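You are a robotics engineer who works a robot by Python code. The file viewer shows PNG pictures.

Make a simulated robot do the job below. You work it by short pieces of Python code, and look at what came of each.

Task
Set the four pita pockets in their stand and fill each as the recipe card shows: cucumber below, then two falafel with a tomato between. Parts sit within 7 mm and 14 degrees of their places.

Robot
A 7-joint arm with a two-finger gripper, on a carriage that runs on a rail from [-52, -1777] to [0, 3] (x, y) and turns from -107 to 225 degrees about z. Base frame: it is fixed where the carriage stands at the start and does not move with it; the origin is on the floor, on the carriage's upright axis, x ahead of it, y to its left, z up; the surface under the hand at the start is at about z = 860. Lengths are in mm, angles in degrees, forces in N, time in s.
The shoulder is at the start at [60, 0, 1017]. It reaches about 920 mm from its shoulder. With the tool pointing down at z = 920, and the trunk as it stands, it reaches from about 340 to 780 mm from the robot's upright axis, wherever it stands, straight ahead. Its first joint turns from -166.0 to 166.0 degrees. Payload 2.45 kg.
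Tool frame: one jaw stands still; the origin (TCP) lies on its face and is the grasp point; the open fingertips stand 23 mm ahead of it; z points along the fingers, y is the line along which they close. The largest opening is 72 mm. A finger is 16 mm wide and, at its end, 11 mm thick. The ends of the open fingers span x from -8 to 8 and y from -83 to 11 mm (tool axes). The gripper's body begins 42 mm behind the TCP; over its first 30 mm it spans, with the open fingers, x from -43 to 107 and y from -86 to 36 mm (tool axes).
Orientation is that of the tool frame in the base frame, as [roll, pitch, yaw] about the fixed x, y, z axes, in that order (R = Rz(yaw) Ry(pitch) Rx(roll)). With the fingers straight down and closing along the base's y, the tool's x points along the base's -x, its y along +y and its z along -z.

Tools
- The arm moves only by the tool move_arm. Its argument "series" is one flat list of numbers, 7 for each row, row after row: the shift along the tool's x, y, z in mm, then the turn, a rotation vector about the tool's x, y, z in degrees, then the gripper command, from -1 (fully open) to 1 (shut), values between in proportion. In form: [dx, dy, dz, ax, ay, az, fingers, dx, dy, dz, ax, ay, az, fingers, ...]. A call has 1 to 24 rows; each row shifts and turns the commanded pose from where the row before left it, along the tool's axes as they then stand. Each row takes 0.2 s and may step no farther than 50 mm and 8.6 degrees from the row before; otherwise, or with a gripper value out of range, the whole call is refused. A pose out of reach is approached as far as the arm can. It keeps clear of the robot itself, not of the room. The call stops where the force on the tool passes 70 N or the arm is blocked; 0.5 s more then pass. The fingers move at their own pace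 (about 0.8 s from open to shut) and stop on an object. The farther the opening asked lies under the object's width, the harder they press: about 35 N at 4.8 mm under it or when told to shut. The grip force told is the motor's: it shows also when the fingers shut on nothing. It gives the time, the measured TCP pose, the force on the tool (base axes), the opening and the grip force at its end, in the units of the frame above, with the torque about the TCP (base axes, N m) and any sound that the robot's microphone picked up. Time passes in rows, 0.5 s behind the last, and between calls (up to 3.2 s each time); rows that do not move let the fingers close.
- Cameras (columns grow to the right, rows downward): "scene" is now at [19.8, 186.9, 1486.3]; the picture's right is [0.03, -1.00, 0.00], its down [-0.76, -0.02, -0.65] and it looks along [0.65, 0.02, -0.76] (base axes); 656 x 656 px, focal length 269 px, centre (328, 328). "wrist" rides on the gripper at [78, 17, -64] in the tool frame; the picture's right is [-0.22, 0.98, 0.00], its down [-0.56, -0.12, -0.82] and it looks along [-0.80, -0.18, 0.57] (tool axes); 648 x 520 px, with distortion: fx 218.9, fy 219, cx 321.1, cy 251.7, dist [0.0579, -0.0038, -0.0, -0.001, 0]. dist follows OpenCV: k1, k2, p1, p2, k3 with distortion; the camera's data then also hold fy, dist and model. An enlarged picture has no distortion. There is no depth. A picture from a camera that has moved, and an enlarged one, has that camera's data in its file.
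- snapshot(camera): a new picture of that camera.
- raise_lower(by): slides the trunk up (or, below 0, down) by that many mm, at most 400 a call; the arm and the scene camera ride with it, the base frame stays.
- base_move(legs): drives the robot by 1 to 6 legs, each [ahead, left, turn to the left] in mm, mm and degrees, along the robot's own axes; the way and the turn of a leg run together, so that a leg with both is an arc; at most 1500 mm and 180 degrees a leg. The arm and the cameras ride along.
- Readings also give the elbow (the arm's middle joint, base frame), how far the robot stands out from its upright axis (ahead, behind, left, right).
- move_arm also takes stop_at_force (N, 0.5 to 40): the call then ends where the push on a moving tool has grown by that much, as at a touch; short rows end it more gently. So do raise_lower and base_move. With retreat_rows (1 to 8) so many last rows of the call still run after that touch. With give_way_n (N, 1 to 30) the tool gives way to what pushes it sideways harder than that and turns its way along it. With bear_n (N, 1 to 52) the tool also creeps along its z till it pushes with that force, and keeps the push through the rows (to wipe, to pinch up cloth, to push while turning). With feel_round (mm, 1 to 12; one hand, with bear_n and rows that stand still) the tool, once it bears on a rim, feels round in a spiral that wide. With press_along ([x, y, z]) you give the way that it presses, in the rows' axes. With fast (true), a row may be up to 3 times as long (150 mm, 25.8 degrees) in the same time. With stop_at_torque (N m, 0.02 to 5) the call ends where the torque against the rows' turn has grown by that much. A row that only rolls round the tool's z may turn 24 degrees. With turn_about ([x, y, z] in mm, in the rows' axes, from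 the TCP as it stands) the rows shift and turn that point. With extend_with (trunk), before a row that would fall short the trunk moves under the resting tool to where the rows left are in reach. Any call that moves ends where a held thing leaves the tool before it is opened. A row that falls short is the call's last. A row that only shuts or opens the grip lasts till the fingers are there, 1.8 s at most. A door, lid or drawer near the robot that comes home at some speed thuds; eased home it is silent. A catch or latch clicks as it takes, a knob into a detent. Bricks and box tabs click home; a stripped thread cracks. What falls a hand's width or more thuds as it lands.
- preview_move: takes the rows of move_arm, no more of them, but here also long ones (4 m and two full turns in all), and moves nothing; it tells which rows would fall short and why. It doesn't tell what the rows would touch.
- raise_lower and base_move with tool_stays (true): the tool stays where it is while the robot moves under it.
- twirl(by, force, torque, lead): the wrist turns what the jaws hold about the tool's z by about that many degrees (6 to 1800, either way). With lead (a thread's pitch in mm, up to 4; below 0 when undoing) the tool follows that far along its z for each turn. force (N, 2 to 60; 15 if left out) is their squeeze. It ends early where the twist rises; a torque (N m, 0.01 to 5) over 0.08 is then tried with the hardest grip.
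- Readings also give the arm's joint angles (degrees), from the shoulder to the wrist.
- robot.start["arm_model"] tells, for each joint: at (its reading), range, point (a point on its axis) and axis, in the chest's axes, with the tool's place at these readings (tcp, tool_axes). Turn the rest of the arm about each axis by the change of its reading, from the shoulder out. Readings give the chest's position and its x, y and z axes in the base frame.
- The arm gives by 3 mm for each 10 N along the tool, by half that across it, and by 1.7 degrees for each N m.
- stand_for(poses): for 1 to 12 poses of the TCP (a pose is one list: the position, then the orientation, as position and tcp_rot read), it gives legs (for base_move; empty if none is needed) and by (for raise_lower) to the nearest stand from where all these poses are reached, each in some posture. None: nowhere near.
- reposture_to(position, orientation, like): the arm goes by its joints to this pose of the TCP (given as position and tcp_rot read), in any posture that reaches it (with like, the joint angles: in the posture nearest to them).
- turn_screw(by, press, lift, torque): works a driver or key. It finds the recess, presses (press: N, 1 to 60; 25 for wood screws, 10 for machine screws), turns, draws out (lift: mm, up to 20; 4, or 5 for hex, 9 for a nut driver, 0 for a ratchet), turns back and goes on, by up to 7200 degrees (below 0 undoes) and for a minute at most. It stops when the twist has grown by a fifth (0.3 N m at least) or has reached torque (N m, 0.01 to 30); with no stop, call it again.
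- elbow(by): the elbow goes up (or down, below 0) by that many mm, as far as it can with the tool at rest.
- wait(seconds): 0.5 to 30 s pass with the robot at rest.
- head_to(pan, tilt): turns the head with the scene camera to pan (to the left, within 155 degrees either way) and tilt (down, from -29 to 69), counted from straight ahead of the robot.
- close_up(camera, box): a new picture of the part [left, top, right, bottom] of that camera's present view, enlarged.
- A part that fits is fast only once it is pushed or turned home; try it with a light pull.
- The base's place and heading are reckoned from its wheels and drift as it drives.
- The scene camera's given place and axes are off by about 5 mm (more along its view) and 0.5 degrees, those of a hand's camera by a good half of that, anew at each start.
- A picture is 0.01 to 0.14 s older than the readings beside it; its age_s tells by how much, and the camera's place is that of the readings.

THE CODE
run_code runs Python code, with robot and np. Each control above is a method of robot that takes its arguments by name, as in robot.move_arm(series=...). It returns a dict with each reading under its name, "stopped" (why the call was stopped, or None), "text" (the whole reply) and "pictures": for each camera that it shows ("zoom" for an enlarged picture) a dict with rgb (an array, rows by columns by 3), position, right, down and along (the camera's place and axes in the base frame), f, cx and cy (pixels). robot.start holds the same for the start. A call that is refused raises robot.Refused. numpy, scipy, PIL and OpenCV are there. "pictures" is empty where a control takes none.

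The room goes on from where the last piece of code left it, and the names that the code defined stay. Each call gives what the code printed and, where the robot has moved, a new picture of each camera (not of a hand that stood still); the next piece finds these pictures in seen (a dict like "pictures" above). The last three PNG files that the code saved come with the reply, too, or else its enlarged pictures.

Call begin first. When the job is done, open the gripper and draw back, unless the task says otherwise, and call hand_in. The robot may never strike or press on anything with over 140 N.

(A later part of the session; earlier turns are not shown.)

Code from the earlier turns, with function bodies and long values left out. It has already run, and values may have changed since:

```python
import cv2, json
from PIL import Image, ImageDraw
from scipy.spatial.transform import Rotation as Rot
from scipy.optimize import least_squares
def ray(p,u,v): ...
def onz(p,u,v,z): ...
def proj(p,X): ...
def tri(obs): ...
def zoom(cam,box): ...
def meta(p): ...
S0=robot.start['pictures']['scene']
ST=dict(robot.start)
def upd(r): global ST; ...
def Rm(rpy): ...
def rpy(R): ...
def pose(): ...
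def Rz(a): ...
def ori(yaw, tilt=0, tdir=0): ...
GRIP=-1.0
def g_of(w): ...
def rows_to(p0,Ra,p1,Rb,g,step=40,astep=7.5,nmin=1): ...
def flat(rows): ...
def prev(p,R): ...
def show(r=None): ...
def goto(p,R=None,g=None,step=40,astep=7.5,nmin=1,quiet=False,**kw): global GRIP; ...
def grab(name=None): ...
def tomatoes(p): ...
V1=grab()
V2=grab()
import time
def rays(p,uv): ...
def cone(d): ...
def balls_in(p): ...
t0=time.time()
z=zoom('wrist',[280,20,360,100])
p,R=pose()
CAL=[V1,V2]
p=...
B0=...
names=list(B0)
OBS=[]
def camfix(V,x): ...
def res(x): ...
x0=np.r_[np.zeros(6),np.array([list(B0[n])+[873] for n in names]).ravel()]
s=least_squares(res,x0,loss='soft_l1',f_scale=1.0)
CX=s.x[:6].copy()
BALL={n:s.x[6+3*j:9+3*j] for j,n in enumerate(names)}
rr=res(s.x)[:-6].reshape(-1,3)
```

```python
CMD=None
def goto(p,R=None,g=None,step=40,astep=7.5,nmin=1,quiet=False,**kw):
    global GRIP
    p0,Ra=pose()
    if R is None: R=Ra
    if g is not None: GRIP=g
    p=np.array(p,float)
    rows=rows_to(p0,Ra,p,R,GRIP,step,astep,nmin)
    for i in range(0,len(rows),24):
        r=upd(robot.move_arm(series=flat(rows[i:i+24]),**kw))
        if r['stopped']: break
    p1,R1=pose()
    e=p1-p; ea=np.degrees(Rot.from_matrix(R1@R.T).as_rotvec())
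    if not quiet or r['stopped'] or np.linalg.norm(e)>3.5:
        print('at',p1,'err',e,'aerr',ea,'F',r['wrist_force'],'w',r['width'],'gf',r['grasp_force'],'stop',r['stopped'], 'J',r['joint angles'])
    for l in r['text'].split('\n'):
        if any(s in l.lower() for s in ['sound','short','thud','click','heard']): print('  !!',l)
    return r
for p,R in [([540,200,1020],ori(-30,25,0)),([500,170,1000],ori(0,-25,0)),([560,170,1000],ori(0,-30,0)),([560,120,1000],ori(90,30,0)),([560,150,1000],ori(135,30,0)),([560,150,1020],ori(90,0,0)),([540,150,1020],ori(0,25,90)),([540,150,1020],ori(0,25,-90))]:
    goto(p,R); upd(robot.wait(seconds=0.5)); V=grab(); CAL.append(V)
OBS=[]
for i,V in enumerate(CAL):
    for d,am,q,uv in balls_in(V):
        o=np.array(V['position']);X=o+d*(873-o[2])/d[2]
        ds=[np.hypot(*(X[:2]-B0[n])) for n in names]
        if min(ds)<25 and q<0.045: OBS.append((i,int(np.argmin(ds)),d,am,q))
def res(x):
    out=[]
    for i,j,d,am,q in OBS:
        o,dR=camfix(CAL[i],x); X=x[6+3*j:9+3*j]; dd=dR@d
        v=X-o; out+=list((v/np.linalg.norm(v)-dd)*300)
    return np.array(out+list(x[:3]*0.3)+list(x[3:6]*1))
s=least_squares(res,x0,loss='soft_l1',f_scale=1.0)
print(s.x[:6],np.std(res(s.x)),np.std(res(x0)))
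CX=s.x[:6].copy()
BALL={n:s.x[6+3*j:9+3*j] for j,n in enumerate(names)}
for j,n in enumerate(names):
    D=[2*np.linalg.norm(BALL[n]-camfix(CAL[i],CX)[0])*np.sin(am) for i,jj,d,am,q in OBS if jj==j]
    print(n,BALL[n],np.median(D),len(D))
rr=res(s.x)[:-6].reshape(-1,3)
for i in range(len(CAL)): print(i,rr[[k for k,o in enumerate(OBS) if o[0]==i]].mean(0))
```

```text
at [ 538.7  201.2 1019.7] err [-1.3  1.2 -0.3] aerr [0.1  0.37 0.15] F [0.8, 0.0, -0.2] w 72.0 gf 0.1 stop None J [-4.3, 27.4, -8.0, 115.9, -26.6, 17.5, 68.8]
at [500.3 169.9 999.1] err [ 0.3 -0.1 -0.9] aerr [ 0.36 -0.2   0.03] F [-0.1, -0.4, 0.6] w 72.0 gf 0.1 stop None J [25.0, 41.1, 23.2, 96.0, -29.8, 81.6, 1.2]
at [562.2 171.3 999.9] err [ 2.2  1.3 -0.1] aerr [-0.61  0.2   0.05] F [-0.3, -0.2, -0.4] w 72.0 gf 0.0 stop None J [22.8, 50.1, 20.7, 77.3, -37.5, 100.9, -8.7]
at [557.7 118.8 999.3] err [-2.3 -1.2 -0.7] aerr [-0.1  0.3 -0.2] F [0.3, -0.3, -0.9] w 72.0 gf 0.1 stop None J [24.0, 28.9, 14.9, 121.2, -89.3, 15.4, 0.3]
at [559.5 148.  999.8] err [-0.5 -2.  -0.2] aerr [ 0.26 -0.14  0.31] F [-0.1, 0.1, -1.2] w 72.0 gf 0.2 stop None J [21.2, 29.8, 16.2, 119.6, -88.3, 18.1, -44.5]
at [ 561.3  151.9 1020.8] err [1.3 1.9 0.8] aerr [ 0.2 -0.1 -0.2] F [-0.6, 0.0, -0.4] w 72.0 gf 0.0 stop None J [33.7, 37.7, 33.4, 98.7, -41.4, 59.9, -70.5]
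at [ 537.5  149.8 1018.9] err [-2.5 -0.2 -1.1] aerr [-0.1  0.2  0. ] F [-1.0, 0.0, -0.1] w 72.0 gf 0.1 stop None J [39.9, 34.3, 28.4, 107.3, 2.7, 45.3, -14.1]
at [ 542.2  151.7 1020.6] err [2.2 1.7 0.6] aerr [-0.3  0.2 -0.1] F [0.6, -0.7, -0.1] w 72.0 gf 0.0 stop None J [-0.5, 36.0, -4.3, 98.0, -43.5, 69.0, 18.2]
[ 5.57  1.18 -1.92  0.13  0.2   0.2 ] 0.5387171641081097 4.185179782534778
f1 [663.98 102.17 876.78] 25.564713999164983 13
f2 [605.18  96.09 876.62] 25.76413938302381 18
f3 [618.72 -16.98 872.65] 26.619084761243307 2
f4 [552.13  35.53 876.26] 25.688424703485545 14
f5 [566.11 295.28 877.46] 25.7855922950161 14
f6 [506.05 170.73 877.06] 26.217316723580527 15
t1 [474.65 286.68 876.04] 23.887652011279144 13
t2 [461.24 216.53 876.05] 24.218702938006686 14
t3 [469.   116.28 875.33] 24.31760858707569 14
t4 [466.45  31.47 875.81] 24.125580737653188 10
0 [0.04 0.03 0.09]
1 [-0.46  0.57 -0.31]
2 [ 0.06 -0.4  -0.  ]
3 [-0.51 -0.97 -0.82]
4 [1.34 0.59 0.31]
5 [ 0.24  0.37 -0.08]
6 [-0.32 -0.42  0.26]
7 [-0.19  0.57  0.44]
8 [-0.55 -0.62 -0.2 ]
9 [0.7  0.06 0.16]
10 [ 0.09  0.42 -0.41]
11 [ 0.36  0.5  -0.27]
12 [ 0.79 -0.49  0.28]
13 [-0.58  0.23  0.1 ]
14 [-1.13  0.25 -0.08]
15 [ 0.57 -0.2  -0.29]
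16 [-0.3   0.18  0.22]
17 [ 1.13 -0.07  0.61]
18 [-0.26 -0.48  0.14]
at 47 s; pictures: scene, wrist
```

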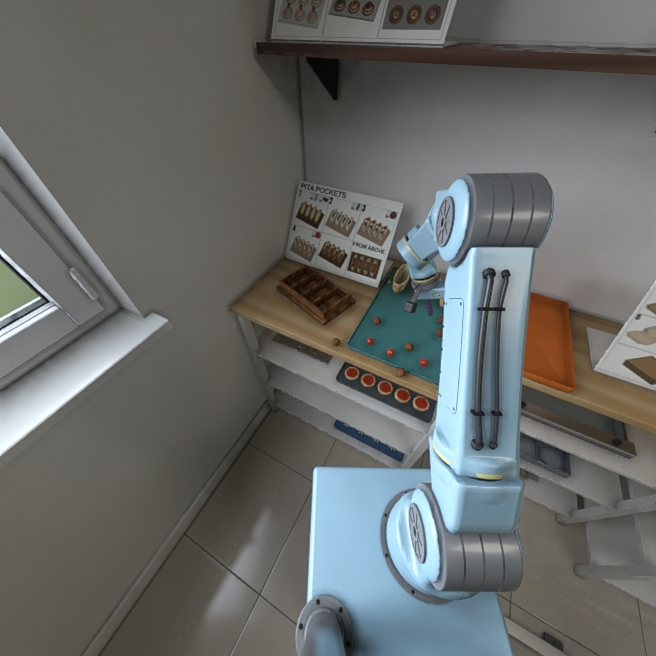

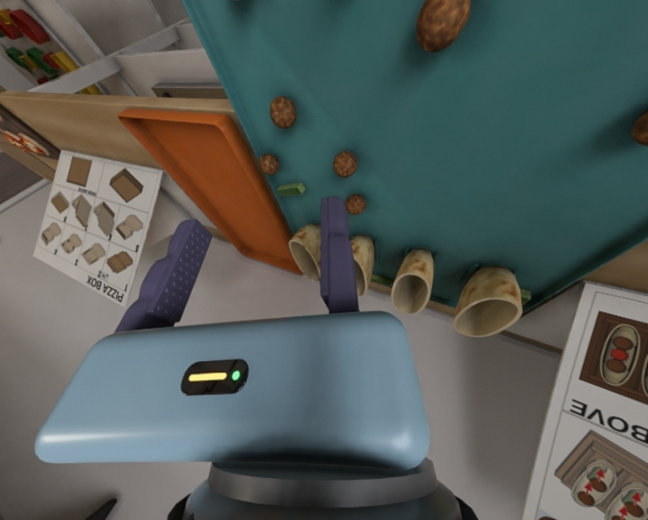

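```python
CMD=pose()
def sync():
    global CMD; CMD=pose()
def goto(p,R=None,g=None,step=40,astep=7.5,nmin=1,quiet=False,gain=0.3,**kw):
    global GRIP,CMD
    p0,Ra=CMD
    if R is None: R=Ra
    if g is not None: GRIP=g
    p=np.array(p,float)
    rows=rows_to(p0,Ra,p,R,GRIP,step,astep,nmin)
    short=False
    for i in range(0,len(rows),24):
        r=upd(robot.move_arm(series=flat(rows[i:i+24]),**kw))
        if r['stopped']: break
    p1,R1=pose()
    e=p1-p; ea=np.degrees(Rot.from_matrix(R1@R.T).as_rotvec())
    if r['stopped'] or np.linalg.norm(e)>5: CMD=(p1,R1)
    else: CMD=(p+gain*e,Rot.from_rotvec(np.radians(ea)*gain).as_matrix()@R)
    if not quiet or r['stopped'] or np.linalg.norm(e)>3.5:
        print('at',p1,'err',e,'aerr',ea,'F',r['wrist_force'],'w',r['width'],'gf',r['grasp_force'],'stop',r['stopped'], 'J',np.round(r['joint angles']).astype(int))
    for l in r['text'].split('\n'):
        if any(s in l.lower() for s in ['sound','short','thud','click','heard']): print('  !!',l)
    return r
def fix(p,tcp=None):
    q=dict(p); q['tcp']=tcp or p.get('tcp') or pose()
    o,dR=camfix(q,CX); q['position']=o
    for k in ('right','down','along'): q[k]=dR@np.array(p[k])
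    return q
def wsnap(): return fix(robot.snapshot(camera='wrist')['pictures']['wrist'],pose())
def wzoom(box): return fix(zoom('wrist',box),pose())
def wlook(pts,m=8,V=None):
    V=V or wsnap(); uv=proj(V,pts); a=uv.min(0)-m;b=uv.max(0)+m
    a=np.maximum(a,0);b=np.minimum(b,[648,520])
    return wzoom([a[0],a[1],b[0],b[1]])
def save(p,name,pts=None,lines=None,scale=1):
    im=Image.fromarray(p['rgb'].astype(np.uint8))
    if scale!=1: im=im.resize((int(im.width*scale),int(im.height*scale)),Image.BICUBIC)
    d=ImageDraw.Draw(im)
    if pts is not None:
        for u,v in (proj(p,pts)+0.5)*scale-0.5: d.ellipse([u-2,v-2,u+2,v+2],outline=(0,255,255))
    for L in (lines or []):
        d.line([tuple(q) for q in (proj(p,L)+0.5)*scale-0.5],fill=(0,255,0),width=1)
    im.save(name)
STC=np.array([[560,718,862],[468,463,862],[621,412,862],[710,668,900],[567,700,900],[619,428,900]])+[8,-4,0]
goto([520,300,1080],ori(20))
goto([470,440,1080],ori(30,-12,30))
A1=wlook(STC,12); save(A1,'a1.png',scale=1.5)
```

```text
at [ 520.7  298.2 1081.8] err [ 0.7 -1.8  1.8] aerr [ 0.35 -0.09  0.1 ] F [-0.5, -0.1, -0.4] w 72.0 gf 0.0 stop None J [  4  32  14  90 -27  69  -2]
at [ 469.   438.1 1080.6] err [-1.  -1.9  0.6] aerr [ 0.22  0.01 -0.24] F [-0.2, 0.1, -0.7] w 72.0 gf 0.0 stop None J [-11  44  16  69 -36  96  -8]
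at 49 s; pictures: scene, wrist, a1.png
```

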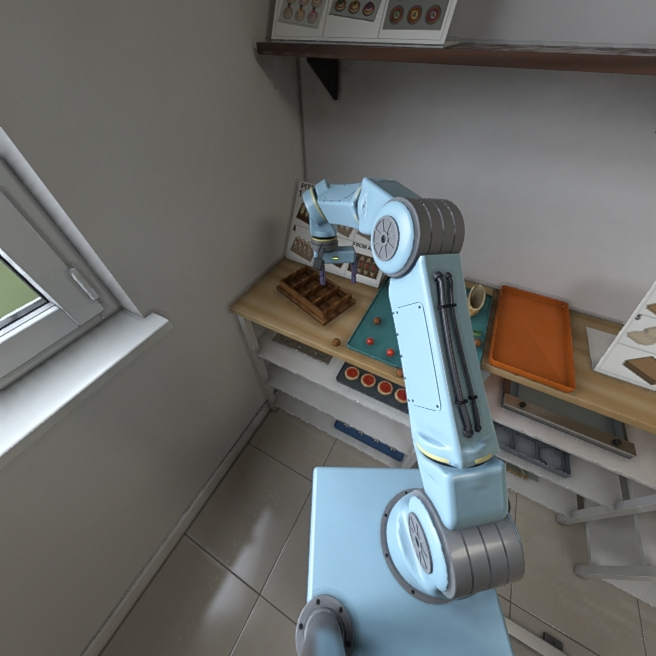

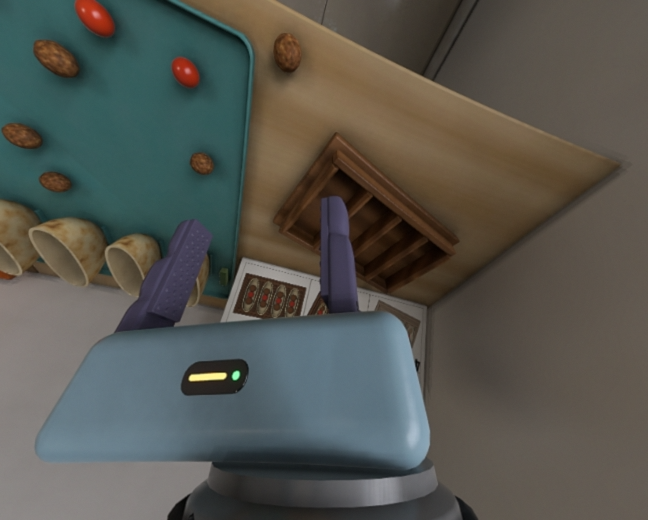

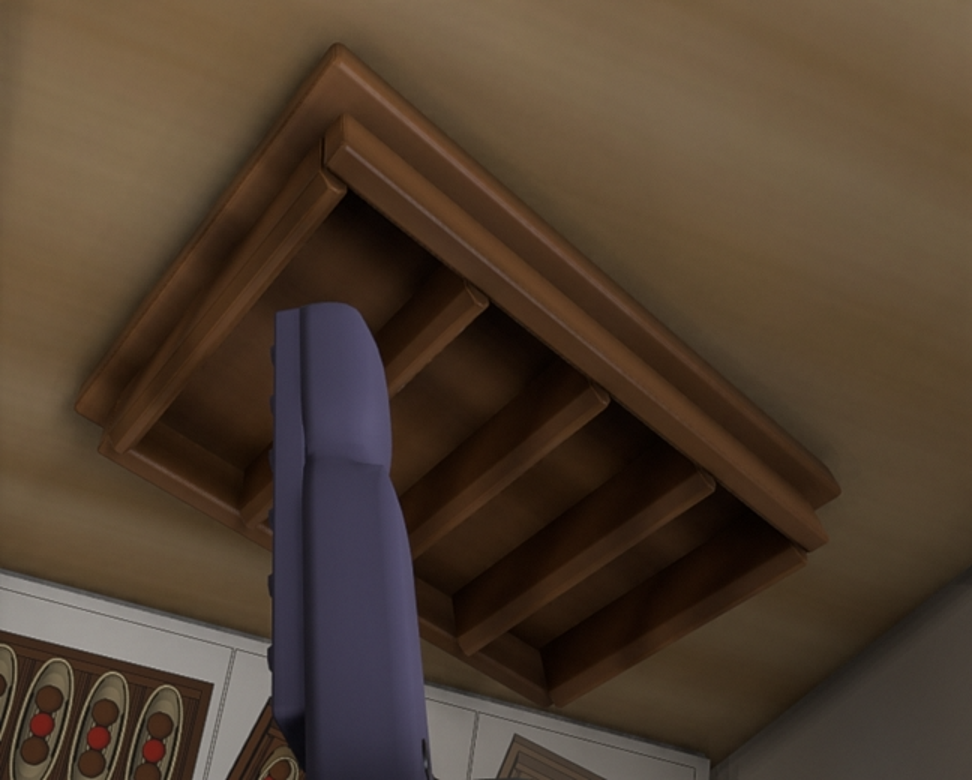

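```python
print(onz(S0,164,286,860),onz(S0,283,288,860))
print(tri([(S0,280,192),(fix(V2),493,400)]))
goto([500,470,1060],ori(90,10,45))
goto([520,520,1030],ori(160,25,45))
A2=wlook(STC,15); save(A2,'a2.png',scale=1.5)
```

```text
[735.29 787.78 860.  ] [736.73 365.58 860.  ]
(array([ 889.72,  354.89, 1126.27]), [8.28613637801016, 8.286136378010008])
at [ 500.5  470.2 1059.9] err [ 0.5  0.2 -0.1] aerr [0.15 0.01 0.16] F [-0.1, 0.6, -0.3] w 72.0 gf 0.0 stop None J [ -3  44  30  78 -43  64 -46]
at [ 519.6  519.8 1030.4] err [-0.4 -0.2  0.4] aerr [0.02 0.09 0.09] F [-0.1, 0.3, 1.0] w 72.0 gf 0.0 stop None J [ -1  49  37  79 -59  46 -94]
at 54 s; pictures: scene, wrist, a2.png
```

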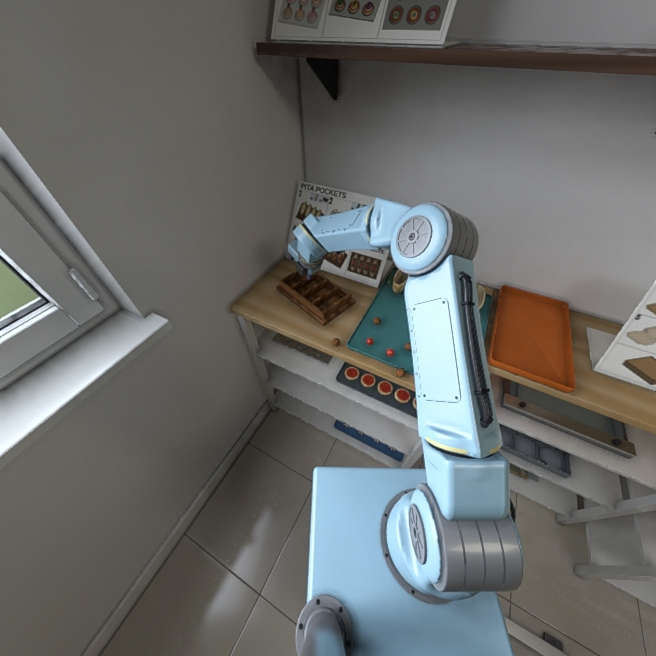

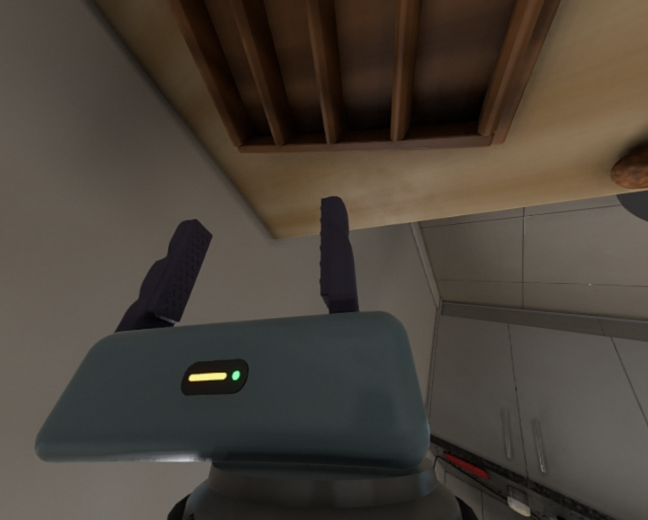

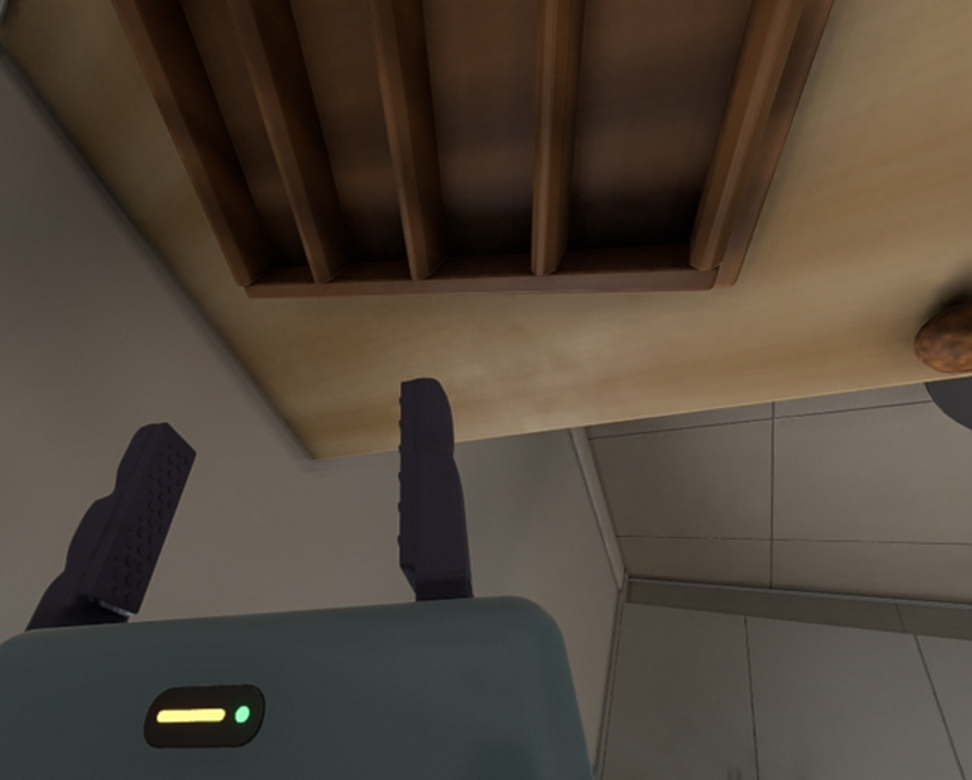

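```python
goto([600,570,1040],ori(162,40,40))
A3=wlook(STC,15); save(A3,'a3.png',scale=1.5)
```

```text
at [ 601.8  569.6 1039.8] err [ 1.8 -0.4 -0.2] aerr [-0.19 -0.12 -0.13] F [0.7, 0.0, -0.4] w 72.0 gf 0.1 stop None J [ -6  57  33  63 -66  38 -91]
at 55 s; pictures: scene, wrist, a3.png
```

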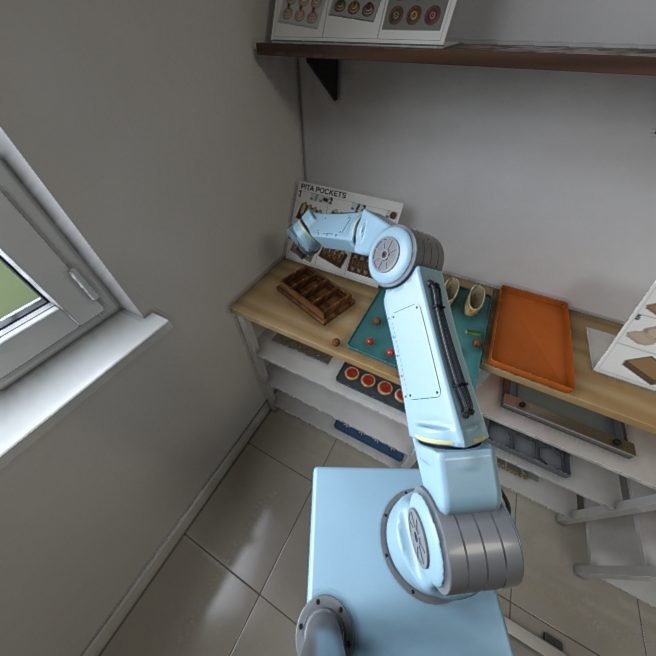

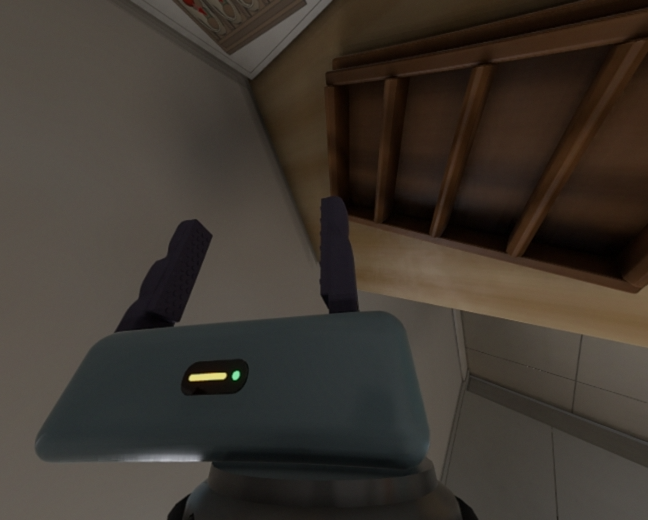

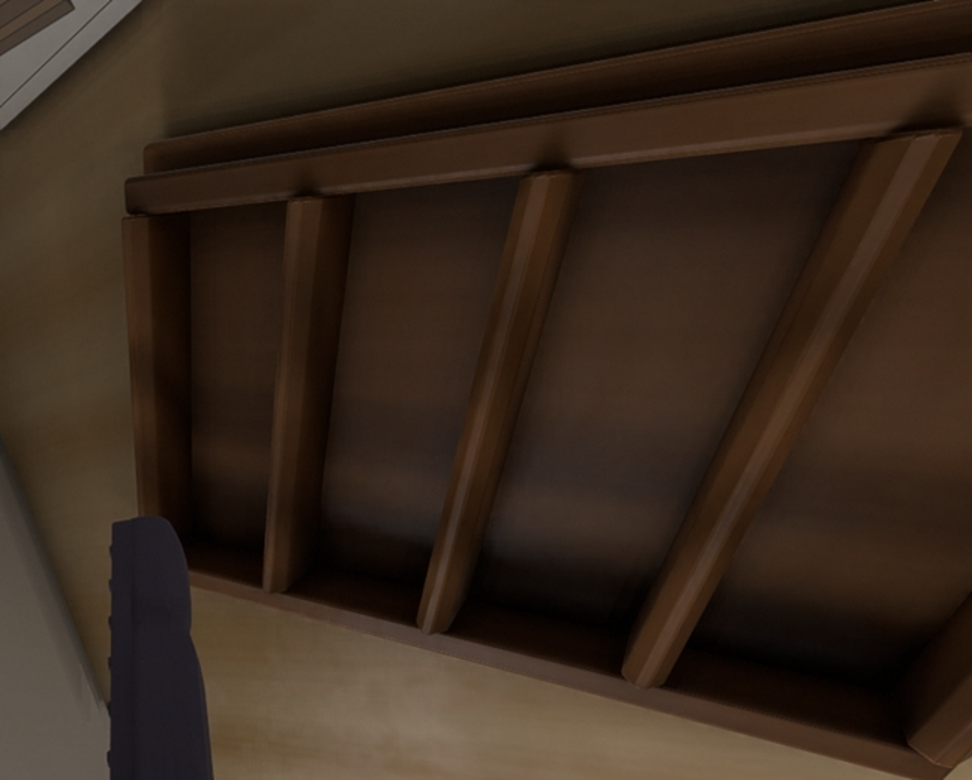

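```python
def T(*obs,s=1.5):
    X,e=tri([(p,(u+0.5)/s-0.5,(v+0.5)/s-0.5) for p,u,v in obs]); return X,np.round(e,1)
F={}
F['D0f']=T((A1,335,181),(A2,703,264))
F['D1f']=T((A1,478,297),(A2,541,272),(A3,640,684))
F['D2f']=T((A1,601,396),(A2,420,277),(A3,429,631))
F['D3f']=T((A1,708,481),(A2,321,280),(A3,272,590))
F['D4f']=T((A1,803,555),(A2,246,284))
F['D1r']=T((A1,248,524),(A3,925,135))
F['D3r']=T((A1,466,652),(A3,298,201))
F['D4r']=T((A1,553,704),(A3,130,218))
F['wallfr']=T((A1,326,160),(A2,714,288))
F['wallfl']=T((A1,812,550),(A2,248,296))
for k,v in F.items(): print(k,v)
print(onz(A1,337/1.5,45/1.5,860),onz(A1,77/1.5,408/1.5,866),onz(A1,838/1.5,490/1.5,870))
```

```text
D0f (array([500.85, 457.32, 906.93]), array([0.4, 0.4]))
D1f (array([519.92, 510.69, 909.37]), array([0.6, 0.7, 0.3]))
D2f (array([539.06, 563.67, 910.05]), array([0.1, 0.1, 0.2]))
D3f (array([558.63, 617.28, 910.2 ]), array([0.2, 0.5, 0.6]))
D4f (array([576.75, 670.31, 910.7 ]), array([0.8, 0.8]))
D1r (array([632.03, 469.97, 911.39]), array([0.4, 0.4]))
D3r (array([669.95, 576.81, 913.36]), array([0.2, 0.2]))
D4r (array([688.71, 628.27, 914.05]), array([0.1, 0.1]))
wallfr (array([493.65, 453.49, 913.25]), array([1.7, 1.7]))
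wallfl (array([570.97, 668.32, 915.29]), array([0.1, 0.1]))
[479.57 450.07 860.  ] [635.81 395.87 866.  ] [569.96 700.29 870.  ]
at 55 s; pictures: none, as the robot has not moved
```

```python
goto([540,420,1080],ori(110,15,30))
goto([680,120,1050],ori(160,25,10))
goto([800,150,1020],ori(180,35,10))
PP=np.array([[700,-10,930],[850,-10,930],[700,340,930],[850,340,930],[870,150,865]])
P1=wsnap(); save(P1,'p1.png',scale=1.5)
```

```text
at [ 538.7  417.9 1078.4] err [-1.3 -2.1 -1.6] aerr [-0.07 -0.04 -0.03] F [-0.1, 0.0, -0.8] w 72.0 gf 0.0 stop None J [  5  41  33  82 -48  60 -64]
at [ 678.7  120.5 1048.5] err [-1.3  0.5 -1.5] aerr [ 0.1  -0.18  0.16] F [0.4, -0.3, 0.0] w 72.0 gf 0.0 stop None J [  42   42   40   91  -57   41 -127]
at [ 798.1  146.8 1020.1] err [-1.9 -3.2  0.1] aerr [ 0.14 -0.01 -0.16] F [0.8, 0.3, 0.3] w 72.0 gf 0.0 stop None J [  33   58   38   65  -64   41 -149]
at 61 s; pictures: scene, wrist, p1.png
```

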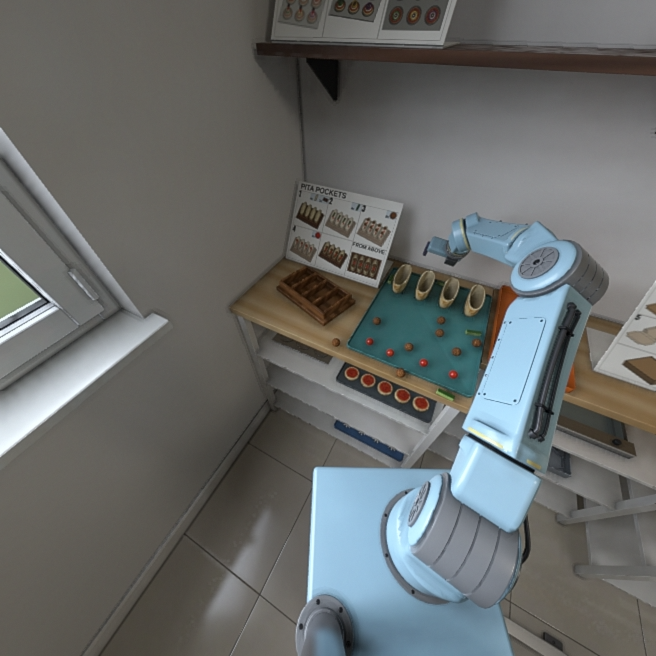

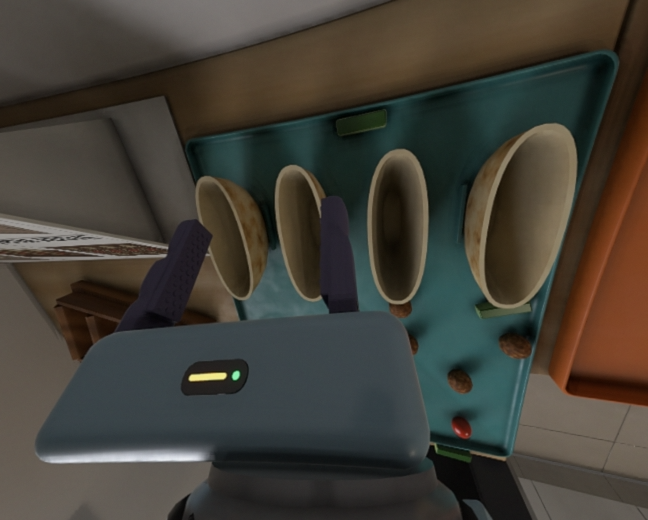

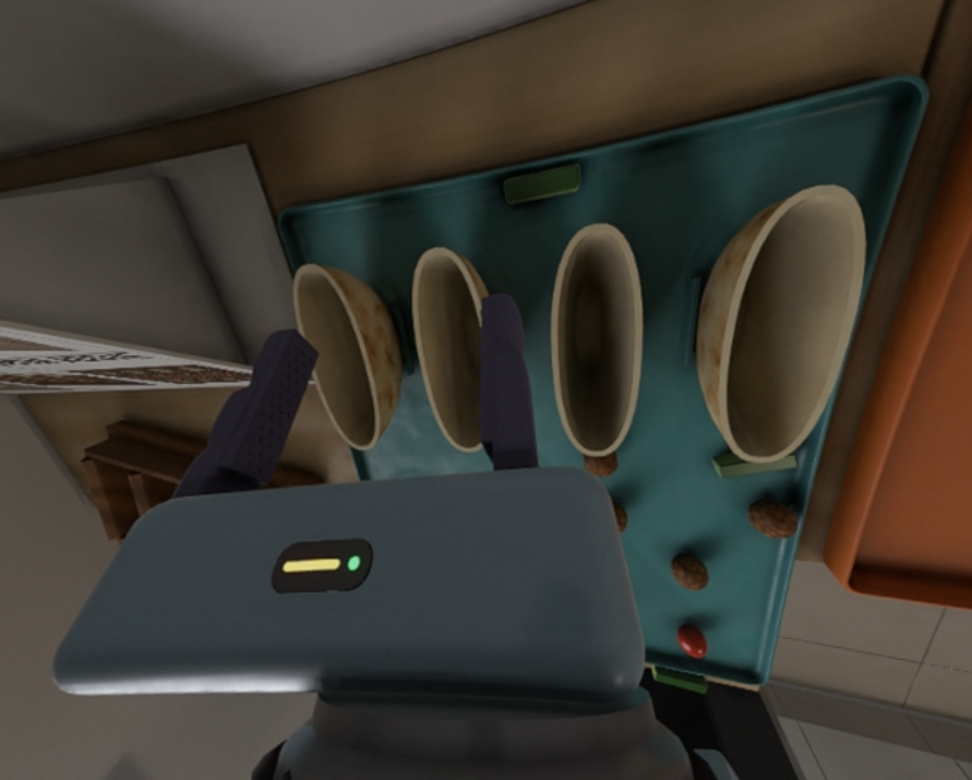

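```python
P1a=wzoom([345,95,600,320]); save(P1a,'p1a.png',scale=1.5)
P1b=wzoom([170,110,400,310]); save(P1b,'p1b.png',scale=1.5)
goto([700,100,1050],ori(140,20,10))
goto([720,-20,990],ori(90,0,0))
P2=wsnap()
P2a=wlook(np.array([[700,0,940],[850,0,940],[700,320,940],[850,320,940],[775,0,860]]),5); save(P2a,'p2a.png',scale=1.5)
```

```text
at [ 700.1   99.7 1050.3] err [ 0.1 -0.3  0.3] aerr [-0.19 -0.1  -0.27] F [-0.2, 0.3, 0.4] w 72.0 gf 0.1 stop None J [  41   46   39   82  -53   52 -120]
at [718.9 -18.9 990.6] err [-1.1  1.1  0.6] aerr [-0.   0.1  0.1] F [0.6, -0.6, -0.4] w 72.0 gf 0.1 stop None J [  40   58   25   59  -46   80 -104]
at 65 s; pictures: scene, wrist, p1a.png, p1b.png, p2a.png
```

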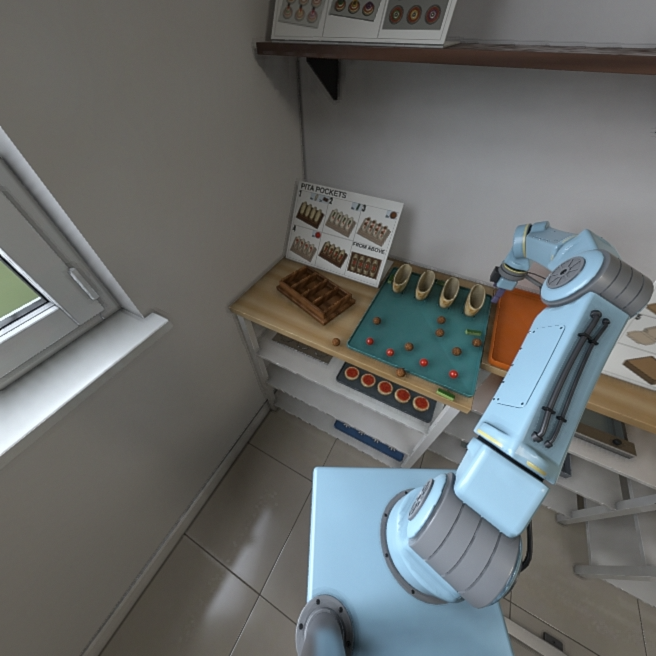

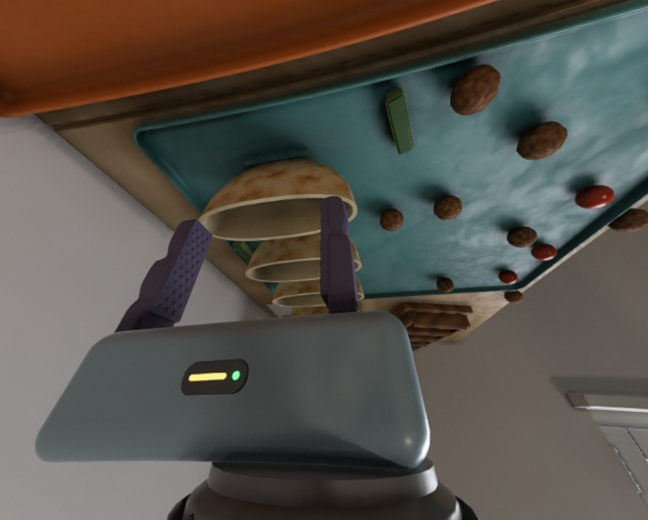

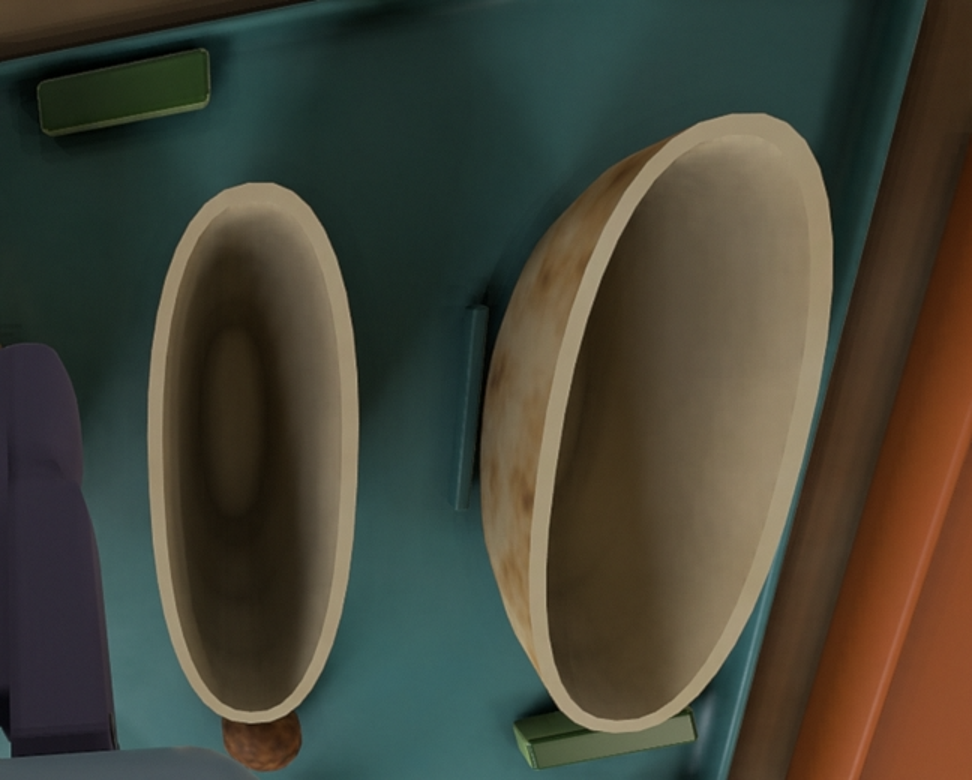

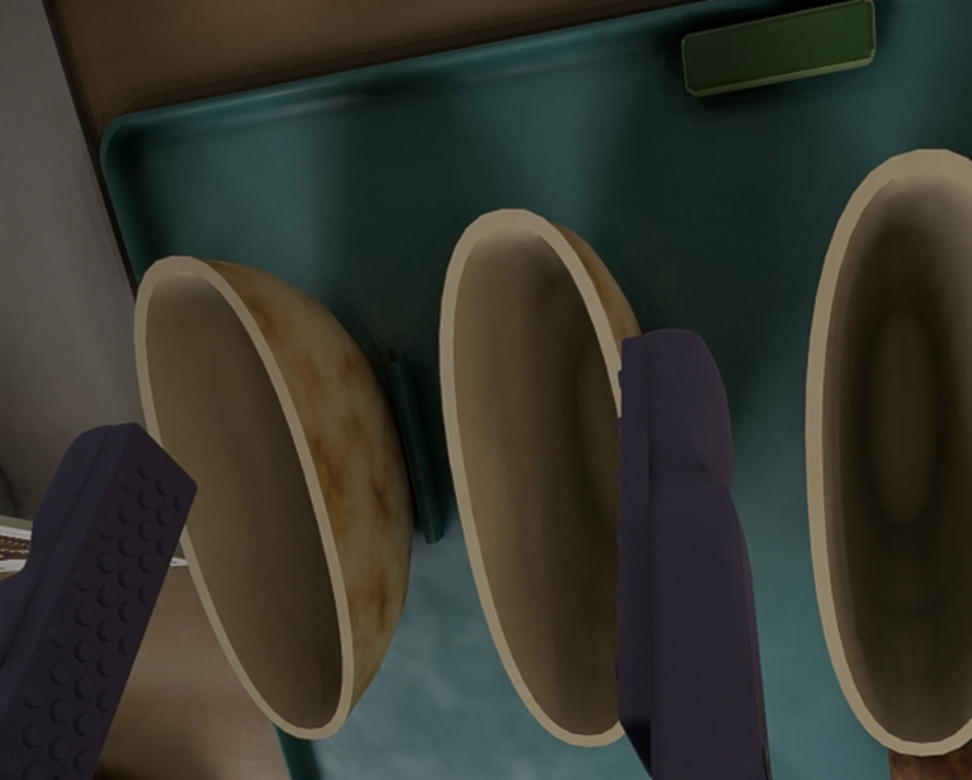

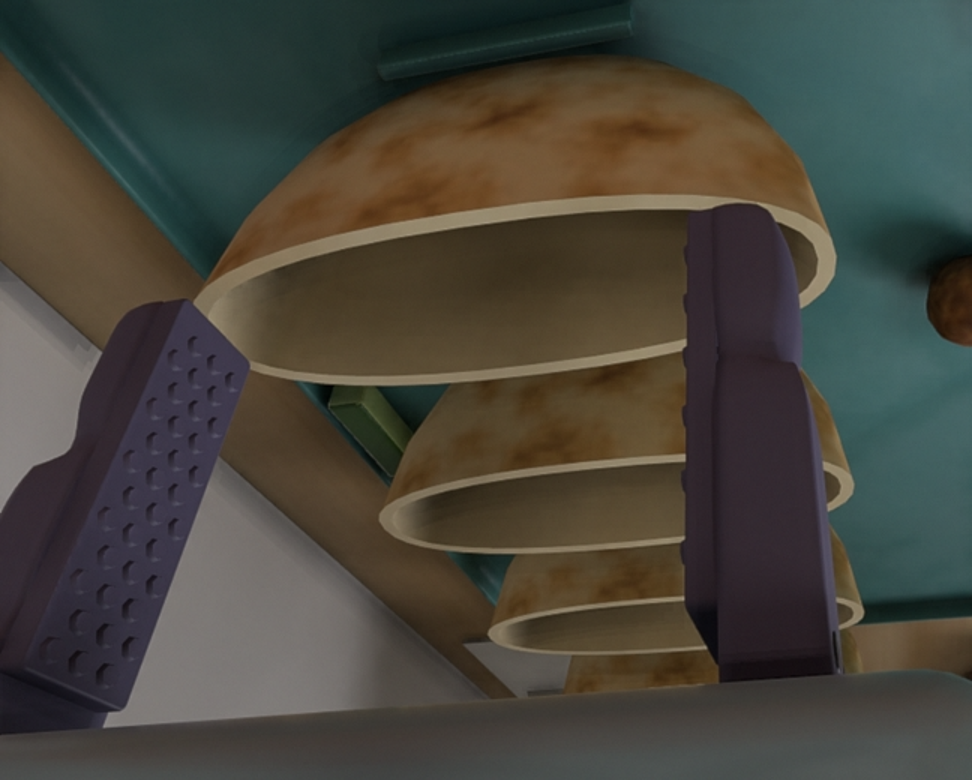

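```python
def us(pts,s=1.5): return (np.array(pts,float)+0.5)/s-0.5
def ell(c,yaw,a,b,n=180):
    t=np.linspace(0,2*np.pi,n); L=np.stack([a*np.cos(t),b*np.sin(t),0*t],1)
    return L@Rz(yaw).T+np.array(c)
def ell_res(p,uv,c,yaw,a,b):
    d=rays(p,uv);o=np.array(p['position']);X=o+d*((c[2]-o[2])/d[:,2])[:,None]
    L=(X-np.array(c))@Rz(yaw); f=np.hypot(L[:,0]/a,L[:,1]/b); gr=np.hypot(L[:,0]/a**2,L[:,1]/b**2)/f
    return (f-1)/gr
o4a=us([(745,113),(790,125),(820,170),(832,250),(826,350),(806,460),(775,570),(740,645),(700,700),(660,725),(615,732),(575,722),(545,680),(532,630),(530,560),(538,460),(556,360),(580,280),(620,195),(670,138)])
o4b=us([(195,300),(215,280),(280,248),(370,226),(480,207),(600,196),(700,196),(790,210),(830,240),(835,265),(805,305),(680,352),(560,371),(450,382),(350,384),(260,374)])
f=lambda x: np.r_[ell_res(P1a,o4a,x[:3],*x[3:]),ell_res(P2a,o4b,x[:3],*x[3:])]
s=least_squares(f,[775,30,925,0,65,23]);print(s.x,np.std(s.fun))
o3a=us([(255,182),(300,200),(335,260),(355,360),(358,450),(350,560),(325,660),(295,705),(255,722),(210,708),(175,650),(153,540),(148,420),(158,300),(190,215)])
o3b=us([(380,516),(400,497),(460,480),(560,465),(680,456),(852,484),(680,545),(560,553),(460,551),(400,538)])
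f=lambda x: np.r_[ell_res(P1a,o3a,x[:3],*x[3:]),ell_res(P2a,o3b,x[:3],*x[3:])]
s=least_squares(f,[775,115,925,0,65,23]);print(s.x,np.std(s.fun))
zr=s.x[2]
i3=us([(255,203),(320,260),(342,440),(310,655),(255,710),(188,650),(163,430),(180,270)])
s2=least_squares(lambda x: ell_res(P1a,i3,s.x[:3],s.x[3],*x),[60,20]);print('inner',s2.x)
for uv in [(238,322),(235,518),(203,420),(268,420)]: print(onz(P1a,*us(uv),868))
for uv in [(385,60),(630,10)]: print('rail',onz(P2a,*us(uv),870))
for uv in [(478,305),(460,510)]: print('rail',onz(P1a,*us(uv),870))
for uv in [(38,84),(208,48),(210,92),(42,128)]: print('c2',onz(P1a,*us(uv),876))
o2=us([(510,209),(560,230),(600,300),(620,360),(590,746),(540,725),(495,640),(460,520),(441,380),(448,270),(470,225)])
o1=us([(180,256),(225,275),(275,360),(320,480),(350,620),(352,700),(315,740),(270,720),(215,630),(160,470),(136,340),(145,275)])
for o,y in((o2,200),(o1,285)):
    s3=least_squares(lambda x: ell_res(P1b,o,[x[0],x[1],x[3]],x[2],s.x[4],s.x[5]),[775,y,0,zr]);print(s3.x,np.std(s3.fun))
```

```text
[769.69  20.56 931.85  -1.5   69.37  25.18] 0.8452521410623794
[772.25 106.44 931.35  -2.1   68.97  25.13] 0.8982447329998688
inner [64.95 21.76]
[803.76 103.63 868.  ]
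[740.32 107.11 868.  ]
[774.54 115.52 868.  ]
[772.5   95.85 868.  ]
rail [797.44  -0.73 870.  ]
rail [739.11   0.02 870.  ]
rail [800.16  39.44 870.  ]
rail [738.89  40.93 870.  ]
c2 [876.78 154.82 876.  ]
c2 [876.38 108.85 876.  ]
c2 [866.   108.88 876.  ]
c2 [865.68 155.12 876.  ]
[774.83 191.76  -2.25 932.08] 0.7478384414778926
[777.25 276.04  -1.9  932.97] 0.8480090178822148
at 65 s; pictures: none, as the robot has not moved
```

```python
PITA=[np.array([777.3,276.3,932.5]),np.array([774.8,191.8,932]),np.array([772.3,106.4,931.5]),np.array([769.7,20.6,931.7])]
goto([600,100,1030],ori(90))
goto([430,380,960],ori(90),g=g_of(40))
Z=wlook([[430,392,873]],45); save(Z,'z.png',pts=[[430,392,873]])
```

```text
at [ 600.   100.2 1029. ] err [ 0.   0.2 -1. ] aerr [-0.1 -0.2 -0.1] F [0.6, -0.4, -0.6] w 72.0 gf 0.1 stop None J [ 36  40  30  92 -40  64 -81]
at [431.9 381.5 961.6] err [1.9 1.5 1.6] aerr [-0.1 -0.1 -0.1] F [0.2, 0.3, 0.5] w 40.1 gf 0.0 stop None J [  1  42  28 102 -41  50 -36]
at 68 s; pictures: scene, wrist, z.png
```

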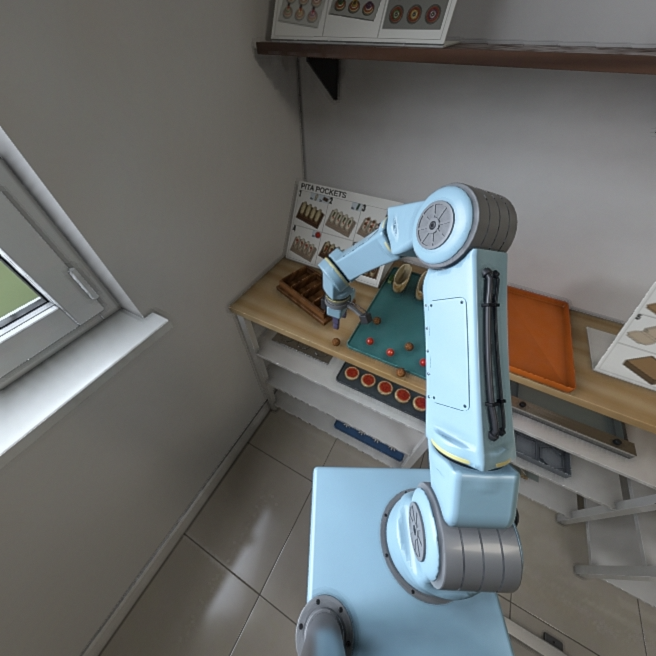

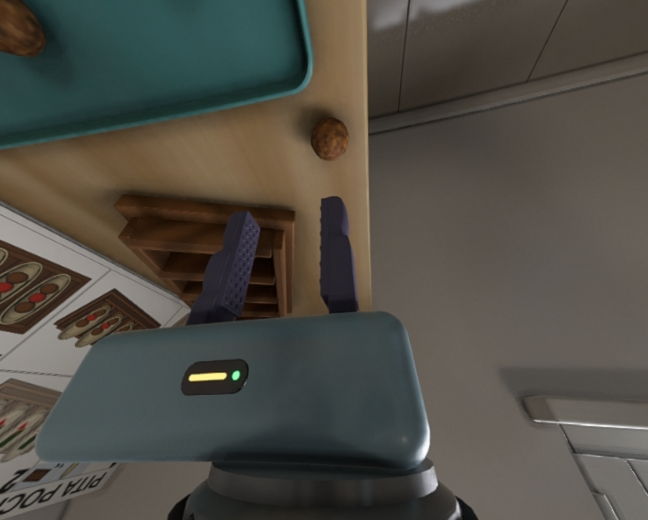

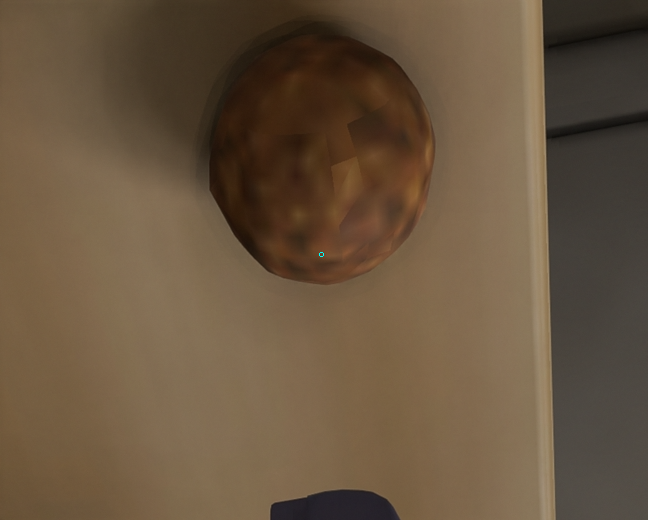

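```python
def ballfit(p,uv,z=None,D=26):
    d,am,q=cone(rays(p,uv)); o=np.array(p['position'])
    Xs=o+d*(D/2/np.sin(am))
    if z is None: return Xs
    X=o+d*(z-o[2])/d[2]; print('by size',Xs,'by z',X,'D',2*np.linalg.norm(X-o)*np.sin(am)); return X
f8=ballfit(Z,[(312,33),(370,47),(415,85),(435,145),(425,210),(385,262),(325,284),(270,271),(232,232),(210,185),(213,120),(245,68)],874)
V=wsnap();p,R=pose()
def tl(P): 
    p,R=pose(); return np.array(P,float)@R.T+p
Z=wzoom([180,180,380,340])
w=ST['width']
save(Z,'z.png',lines=[tl([[8,0,-42],[8,0,23],[8,11,23],[8,11,-42]]),tl([[8,0,23],[-8,0,23]]),tl([[8,-w,-42],[8,-w,23],[-8,-w,23],[-8,-w,-42]]),tl([[8,-w,23],[8,-w-11,23]])],scale=1.5)
```

```text
by size [427.05 376.36 880.49] by z [427.61 379.79 874.  ] D 27.13453998491958
at 68 s; pictures: z.png
```

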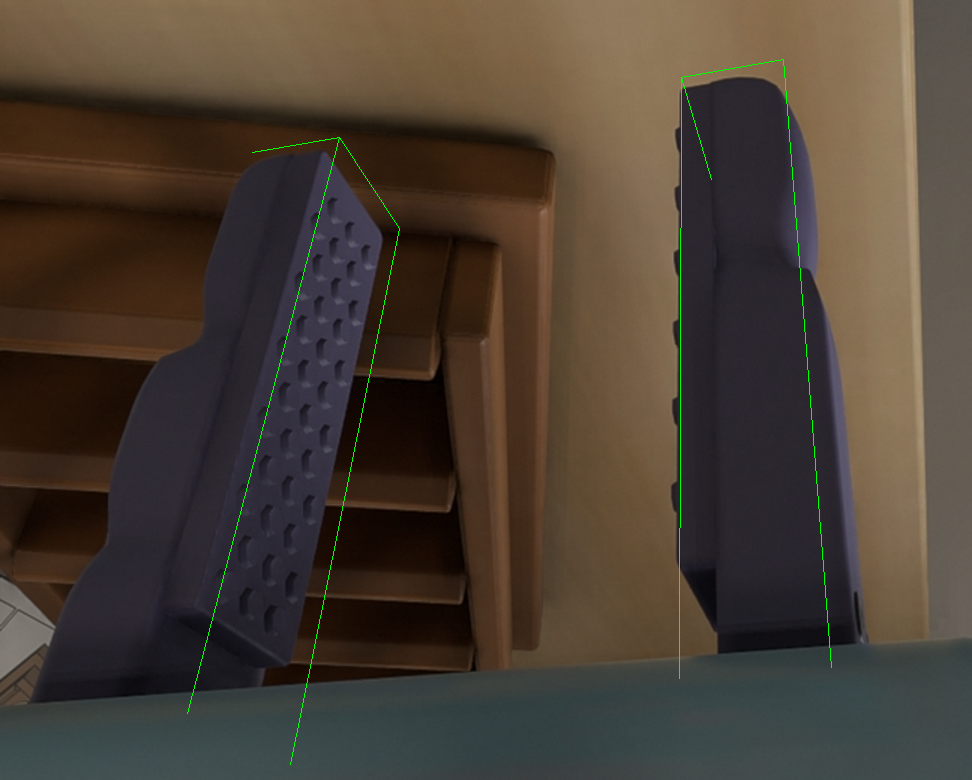

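```python
def unfix(q):
    p,R=q['tcp']; dR=R@Rot.from_rotvec(np.radians(CX[3:6])).as_matrix()@R.T
    u=dict(q); u['position']=np.array(q['position'])-R@CX[:3]
    for k in ('right','down','along'): u[k]=dR.T@np.array(q[k])
    return u
RAW={n:unfix(globals()[n]) for n in ['A1','A2','A3','P1a','P1b','P2a','Z']}
FO=[(RAW['Z'],(681,88),(8,0,23)),(RAW['Z'],(327,152),(8,-40.1,23)),(RAW['Z'],(383,238),(-8,-40.1,23)),
    (RAW['P1b'],(623,338),(8,0,23)),(RAW['P1b'],(138,422),(8,-72,23)),(RAW['P1b'],(197,488),(-8,-72,23))]
def resf(x):
    out=[]
    for V,uv,P in FO:
        o,dR=camfix(V,x); p,R=V['tcp']; v=p+R@np.array(P)-o; dd=dR@rays(V,us([uv]))[0]
        out+=list((v/np.linalg.norm(v)-dd)*np.linalg.norm(v))
    return np.array(out)
print(resf(CX).reshape(-1,3))
s=least_squares(lambda x: np.r_[resf(x),x[3:6]*1],CX);print(s.x,np.std(resf(s.x)))
s=least_squares(lambda x: np.r_[res(x),4*resf(x)],x0,loss='soft_l1');print(s.x[:6],np.std(resf(s.x)),np.std(res(s.x)))
print(resf(s.x).reshape(-1,3)); print(s.x[6:].reshape(-1,3))
```

```text
[[-0.27 -0.82 -0.75]
 [-1.52 -0.55 -1.46]
 [-2.    0.07 -1.24]
 [-2.95  0.15  0.41]
 [-3.01 -2.   -1.41]
 [-3.14 -2.84 -1.7 ]]
[ 2.54 -0.11  2.71  0.64 -0.19 -0.78] 0.8622661688427233
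[3.92 1.86 0.36 0.31 0.23 0.2 ] 1.2092067753800546 0.6150303916850683
[[ 0.53 -0.71 -0.49]
 [-0.12 -0.87 -0.82]
 [-0.66 -0.07 -0.51]
 [-3.21  0.91  0.65]
 [-3.05 -0.62 -0.11]
 [-3.33 -1.48 -0.46]]
[[663.23 103.04 876.63]
 [604.98  96.91 876.46]
 [617.14 -14.87 875.09]
 [552.53  36.72 876.11]
 [566.11 294.46 876.83]
 [506.68 170.96 876.55]
 [475.42 285.85 875.31]
 [462.18 216.29 875.33]
 [470.06 116.81 874.89]
 [467.59  32.69 875.6 ]]
at 68 s; pictures: none, as the robot has not moved
```

```python
def camR(V): return np.stack([V['right'],V['down'],V['along']],1).astype(float)
Ms=np.array([V['tcp'][1].T@(np.array(V['position'])-V['tcp'][0]) for V in CAL]);print(Ms.std(0),Ms.mean(0))
MP=np.median(Ms,0); MR=Rot.from_matrix([V['tcp'][1].T@camR(V) for V in CAL]).mean().as_matrix()
def tcp_of(V):
    R=Rot.from_matrix(camR(V)@MR.T).as_matrix(); return np.array(V['position'])-R@MP,R
for n,V in RAW.items():
    t=tcp_of(V); print(n,t[0]-V['tcp'][0]); V['tcp']=t
for V in CAL: V['tcp']=tcp_of(V)
s=least_squares(lambda x: np.r_[resf(x),x[3:6]*1],CX);print(s.x,np.std(resf(s.x)))
s=least_squares(lambda x: np.r_[res(x),4*resf(x)],x0,loss='soft_l1');print(s.x[:6],np.std(resf(s.x)),np.std(res(s.x)))
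print(resf(s.x).reshape(-1,3)); print(s.x[6:].reshape(-1,3))
print(robot.snapshot(camera='wrist').keys())
```

```text
[1.   1.18 0.68] [ 77.54  17.07 -65.27]
A1 [1.17 0.34 0.72]
A2 [2.62 0.33 0.27]
A3 [ 2.32  0.39 -0.88]
P1a [4.8  0.21 2.59]
P1b [4.8  0.21 2.59]
P2a [ 2.08 -0.25  0.62]
Z [ 1.18 -0.77  0.3 ]
[ 5.36 -0.74  1.51  0.05 -0.04 -0.2 ] 0.28490477010728166
[ 6.27  0.95 -0.18  0.1  -0.01  0.16] 0.45794641013361087 0.5928722461322458
[[ 1.   -0.29 -0.05]
 [-0.01 -0.39 -0.34]
 [-0.52  0.26 -0.08]
 [ 0.26  1.07  0.24]
 [ 0.24  0.07  0.03]
 [-0.17 -0.65 -0.54]]
[[663.92 102.23 875.95]
 [605.29  96.11 875.7 ]
 [619.03 -16.88 871.07]
 [552.08  35.67 875.36]
 [566.04 295.34 876.54]
 [506.07 170.8  875.97]
 [474.56 286.64 875.12]
 [461.22 216.53 875.01]
 [469.1  116.29 874.19]
 [466.55  31.79 874.92]]
dict_keys(['stopped', 'text', 'taken', 'pictures'])
at 68 s; pictures: none, as the robot has not moved
```

```python
CX=s.x[:6].copy()
BALL={n:s.x[6+3*j:9+3*j] for j,n in enumerate(names)}
def fix(p,tcp=None):
    q=dict(p); q['tcp']=tcp_of(p)
    o,dR=camfix(q,CX); q['position']=o
    for k in ('right','down','along'): q[k]=dR@np.array(p[k])
    return q
for n in RAW: globals()[n]=fix(RAW[n])
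base=CMD[0].copy()
for d in [(0,0,20),(20,0,20),(20,20,20),(0,20,20),(0,0,20),(0,0,0)]:
    r=goto(base+d,gain=0,quiet=True)
    a=np.array(r['position'])-base-d; b=tcp_of(r['pictures']['wrist'])[0]-base-d
    r=upd(robot.wait(seconds=0.5)); c=np.array(r['position'])-base-d
    e=wsnap()['tcp'][0]-base-d
    print(a,b,c,e)
```

```text
Traceback (most recent call last):
  File "code23", line 13, in <module>
    a=np.array(r['position'])-base-d; b=tcp_of(r['pictures']['wrist'])[0]-base-d
                                               ~~~~~~~~~~~~~^^^^^^^^^
KeyError: 'wrist'
at 69 s; pictures: scene, wrist
```

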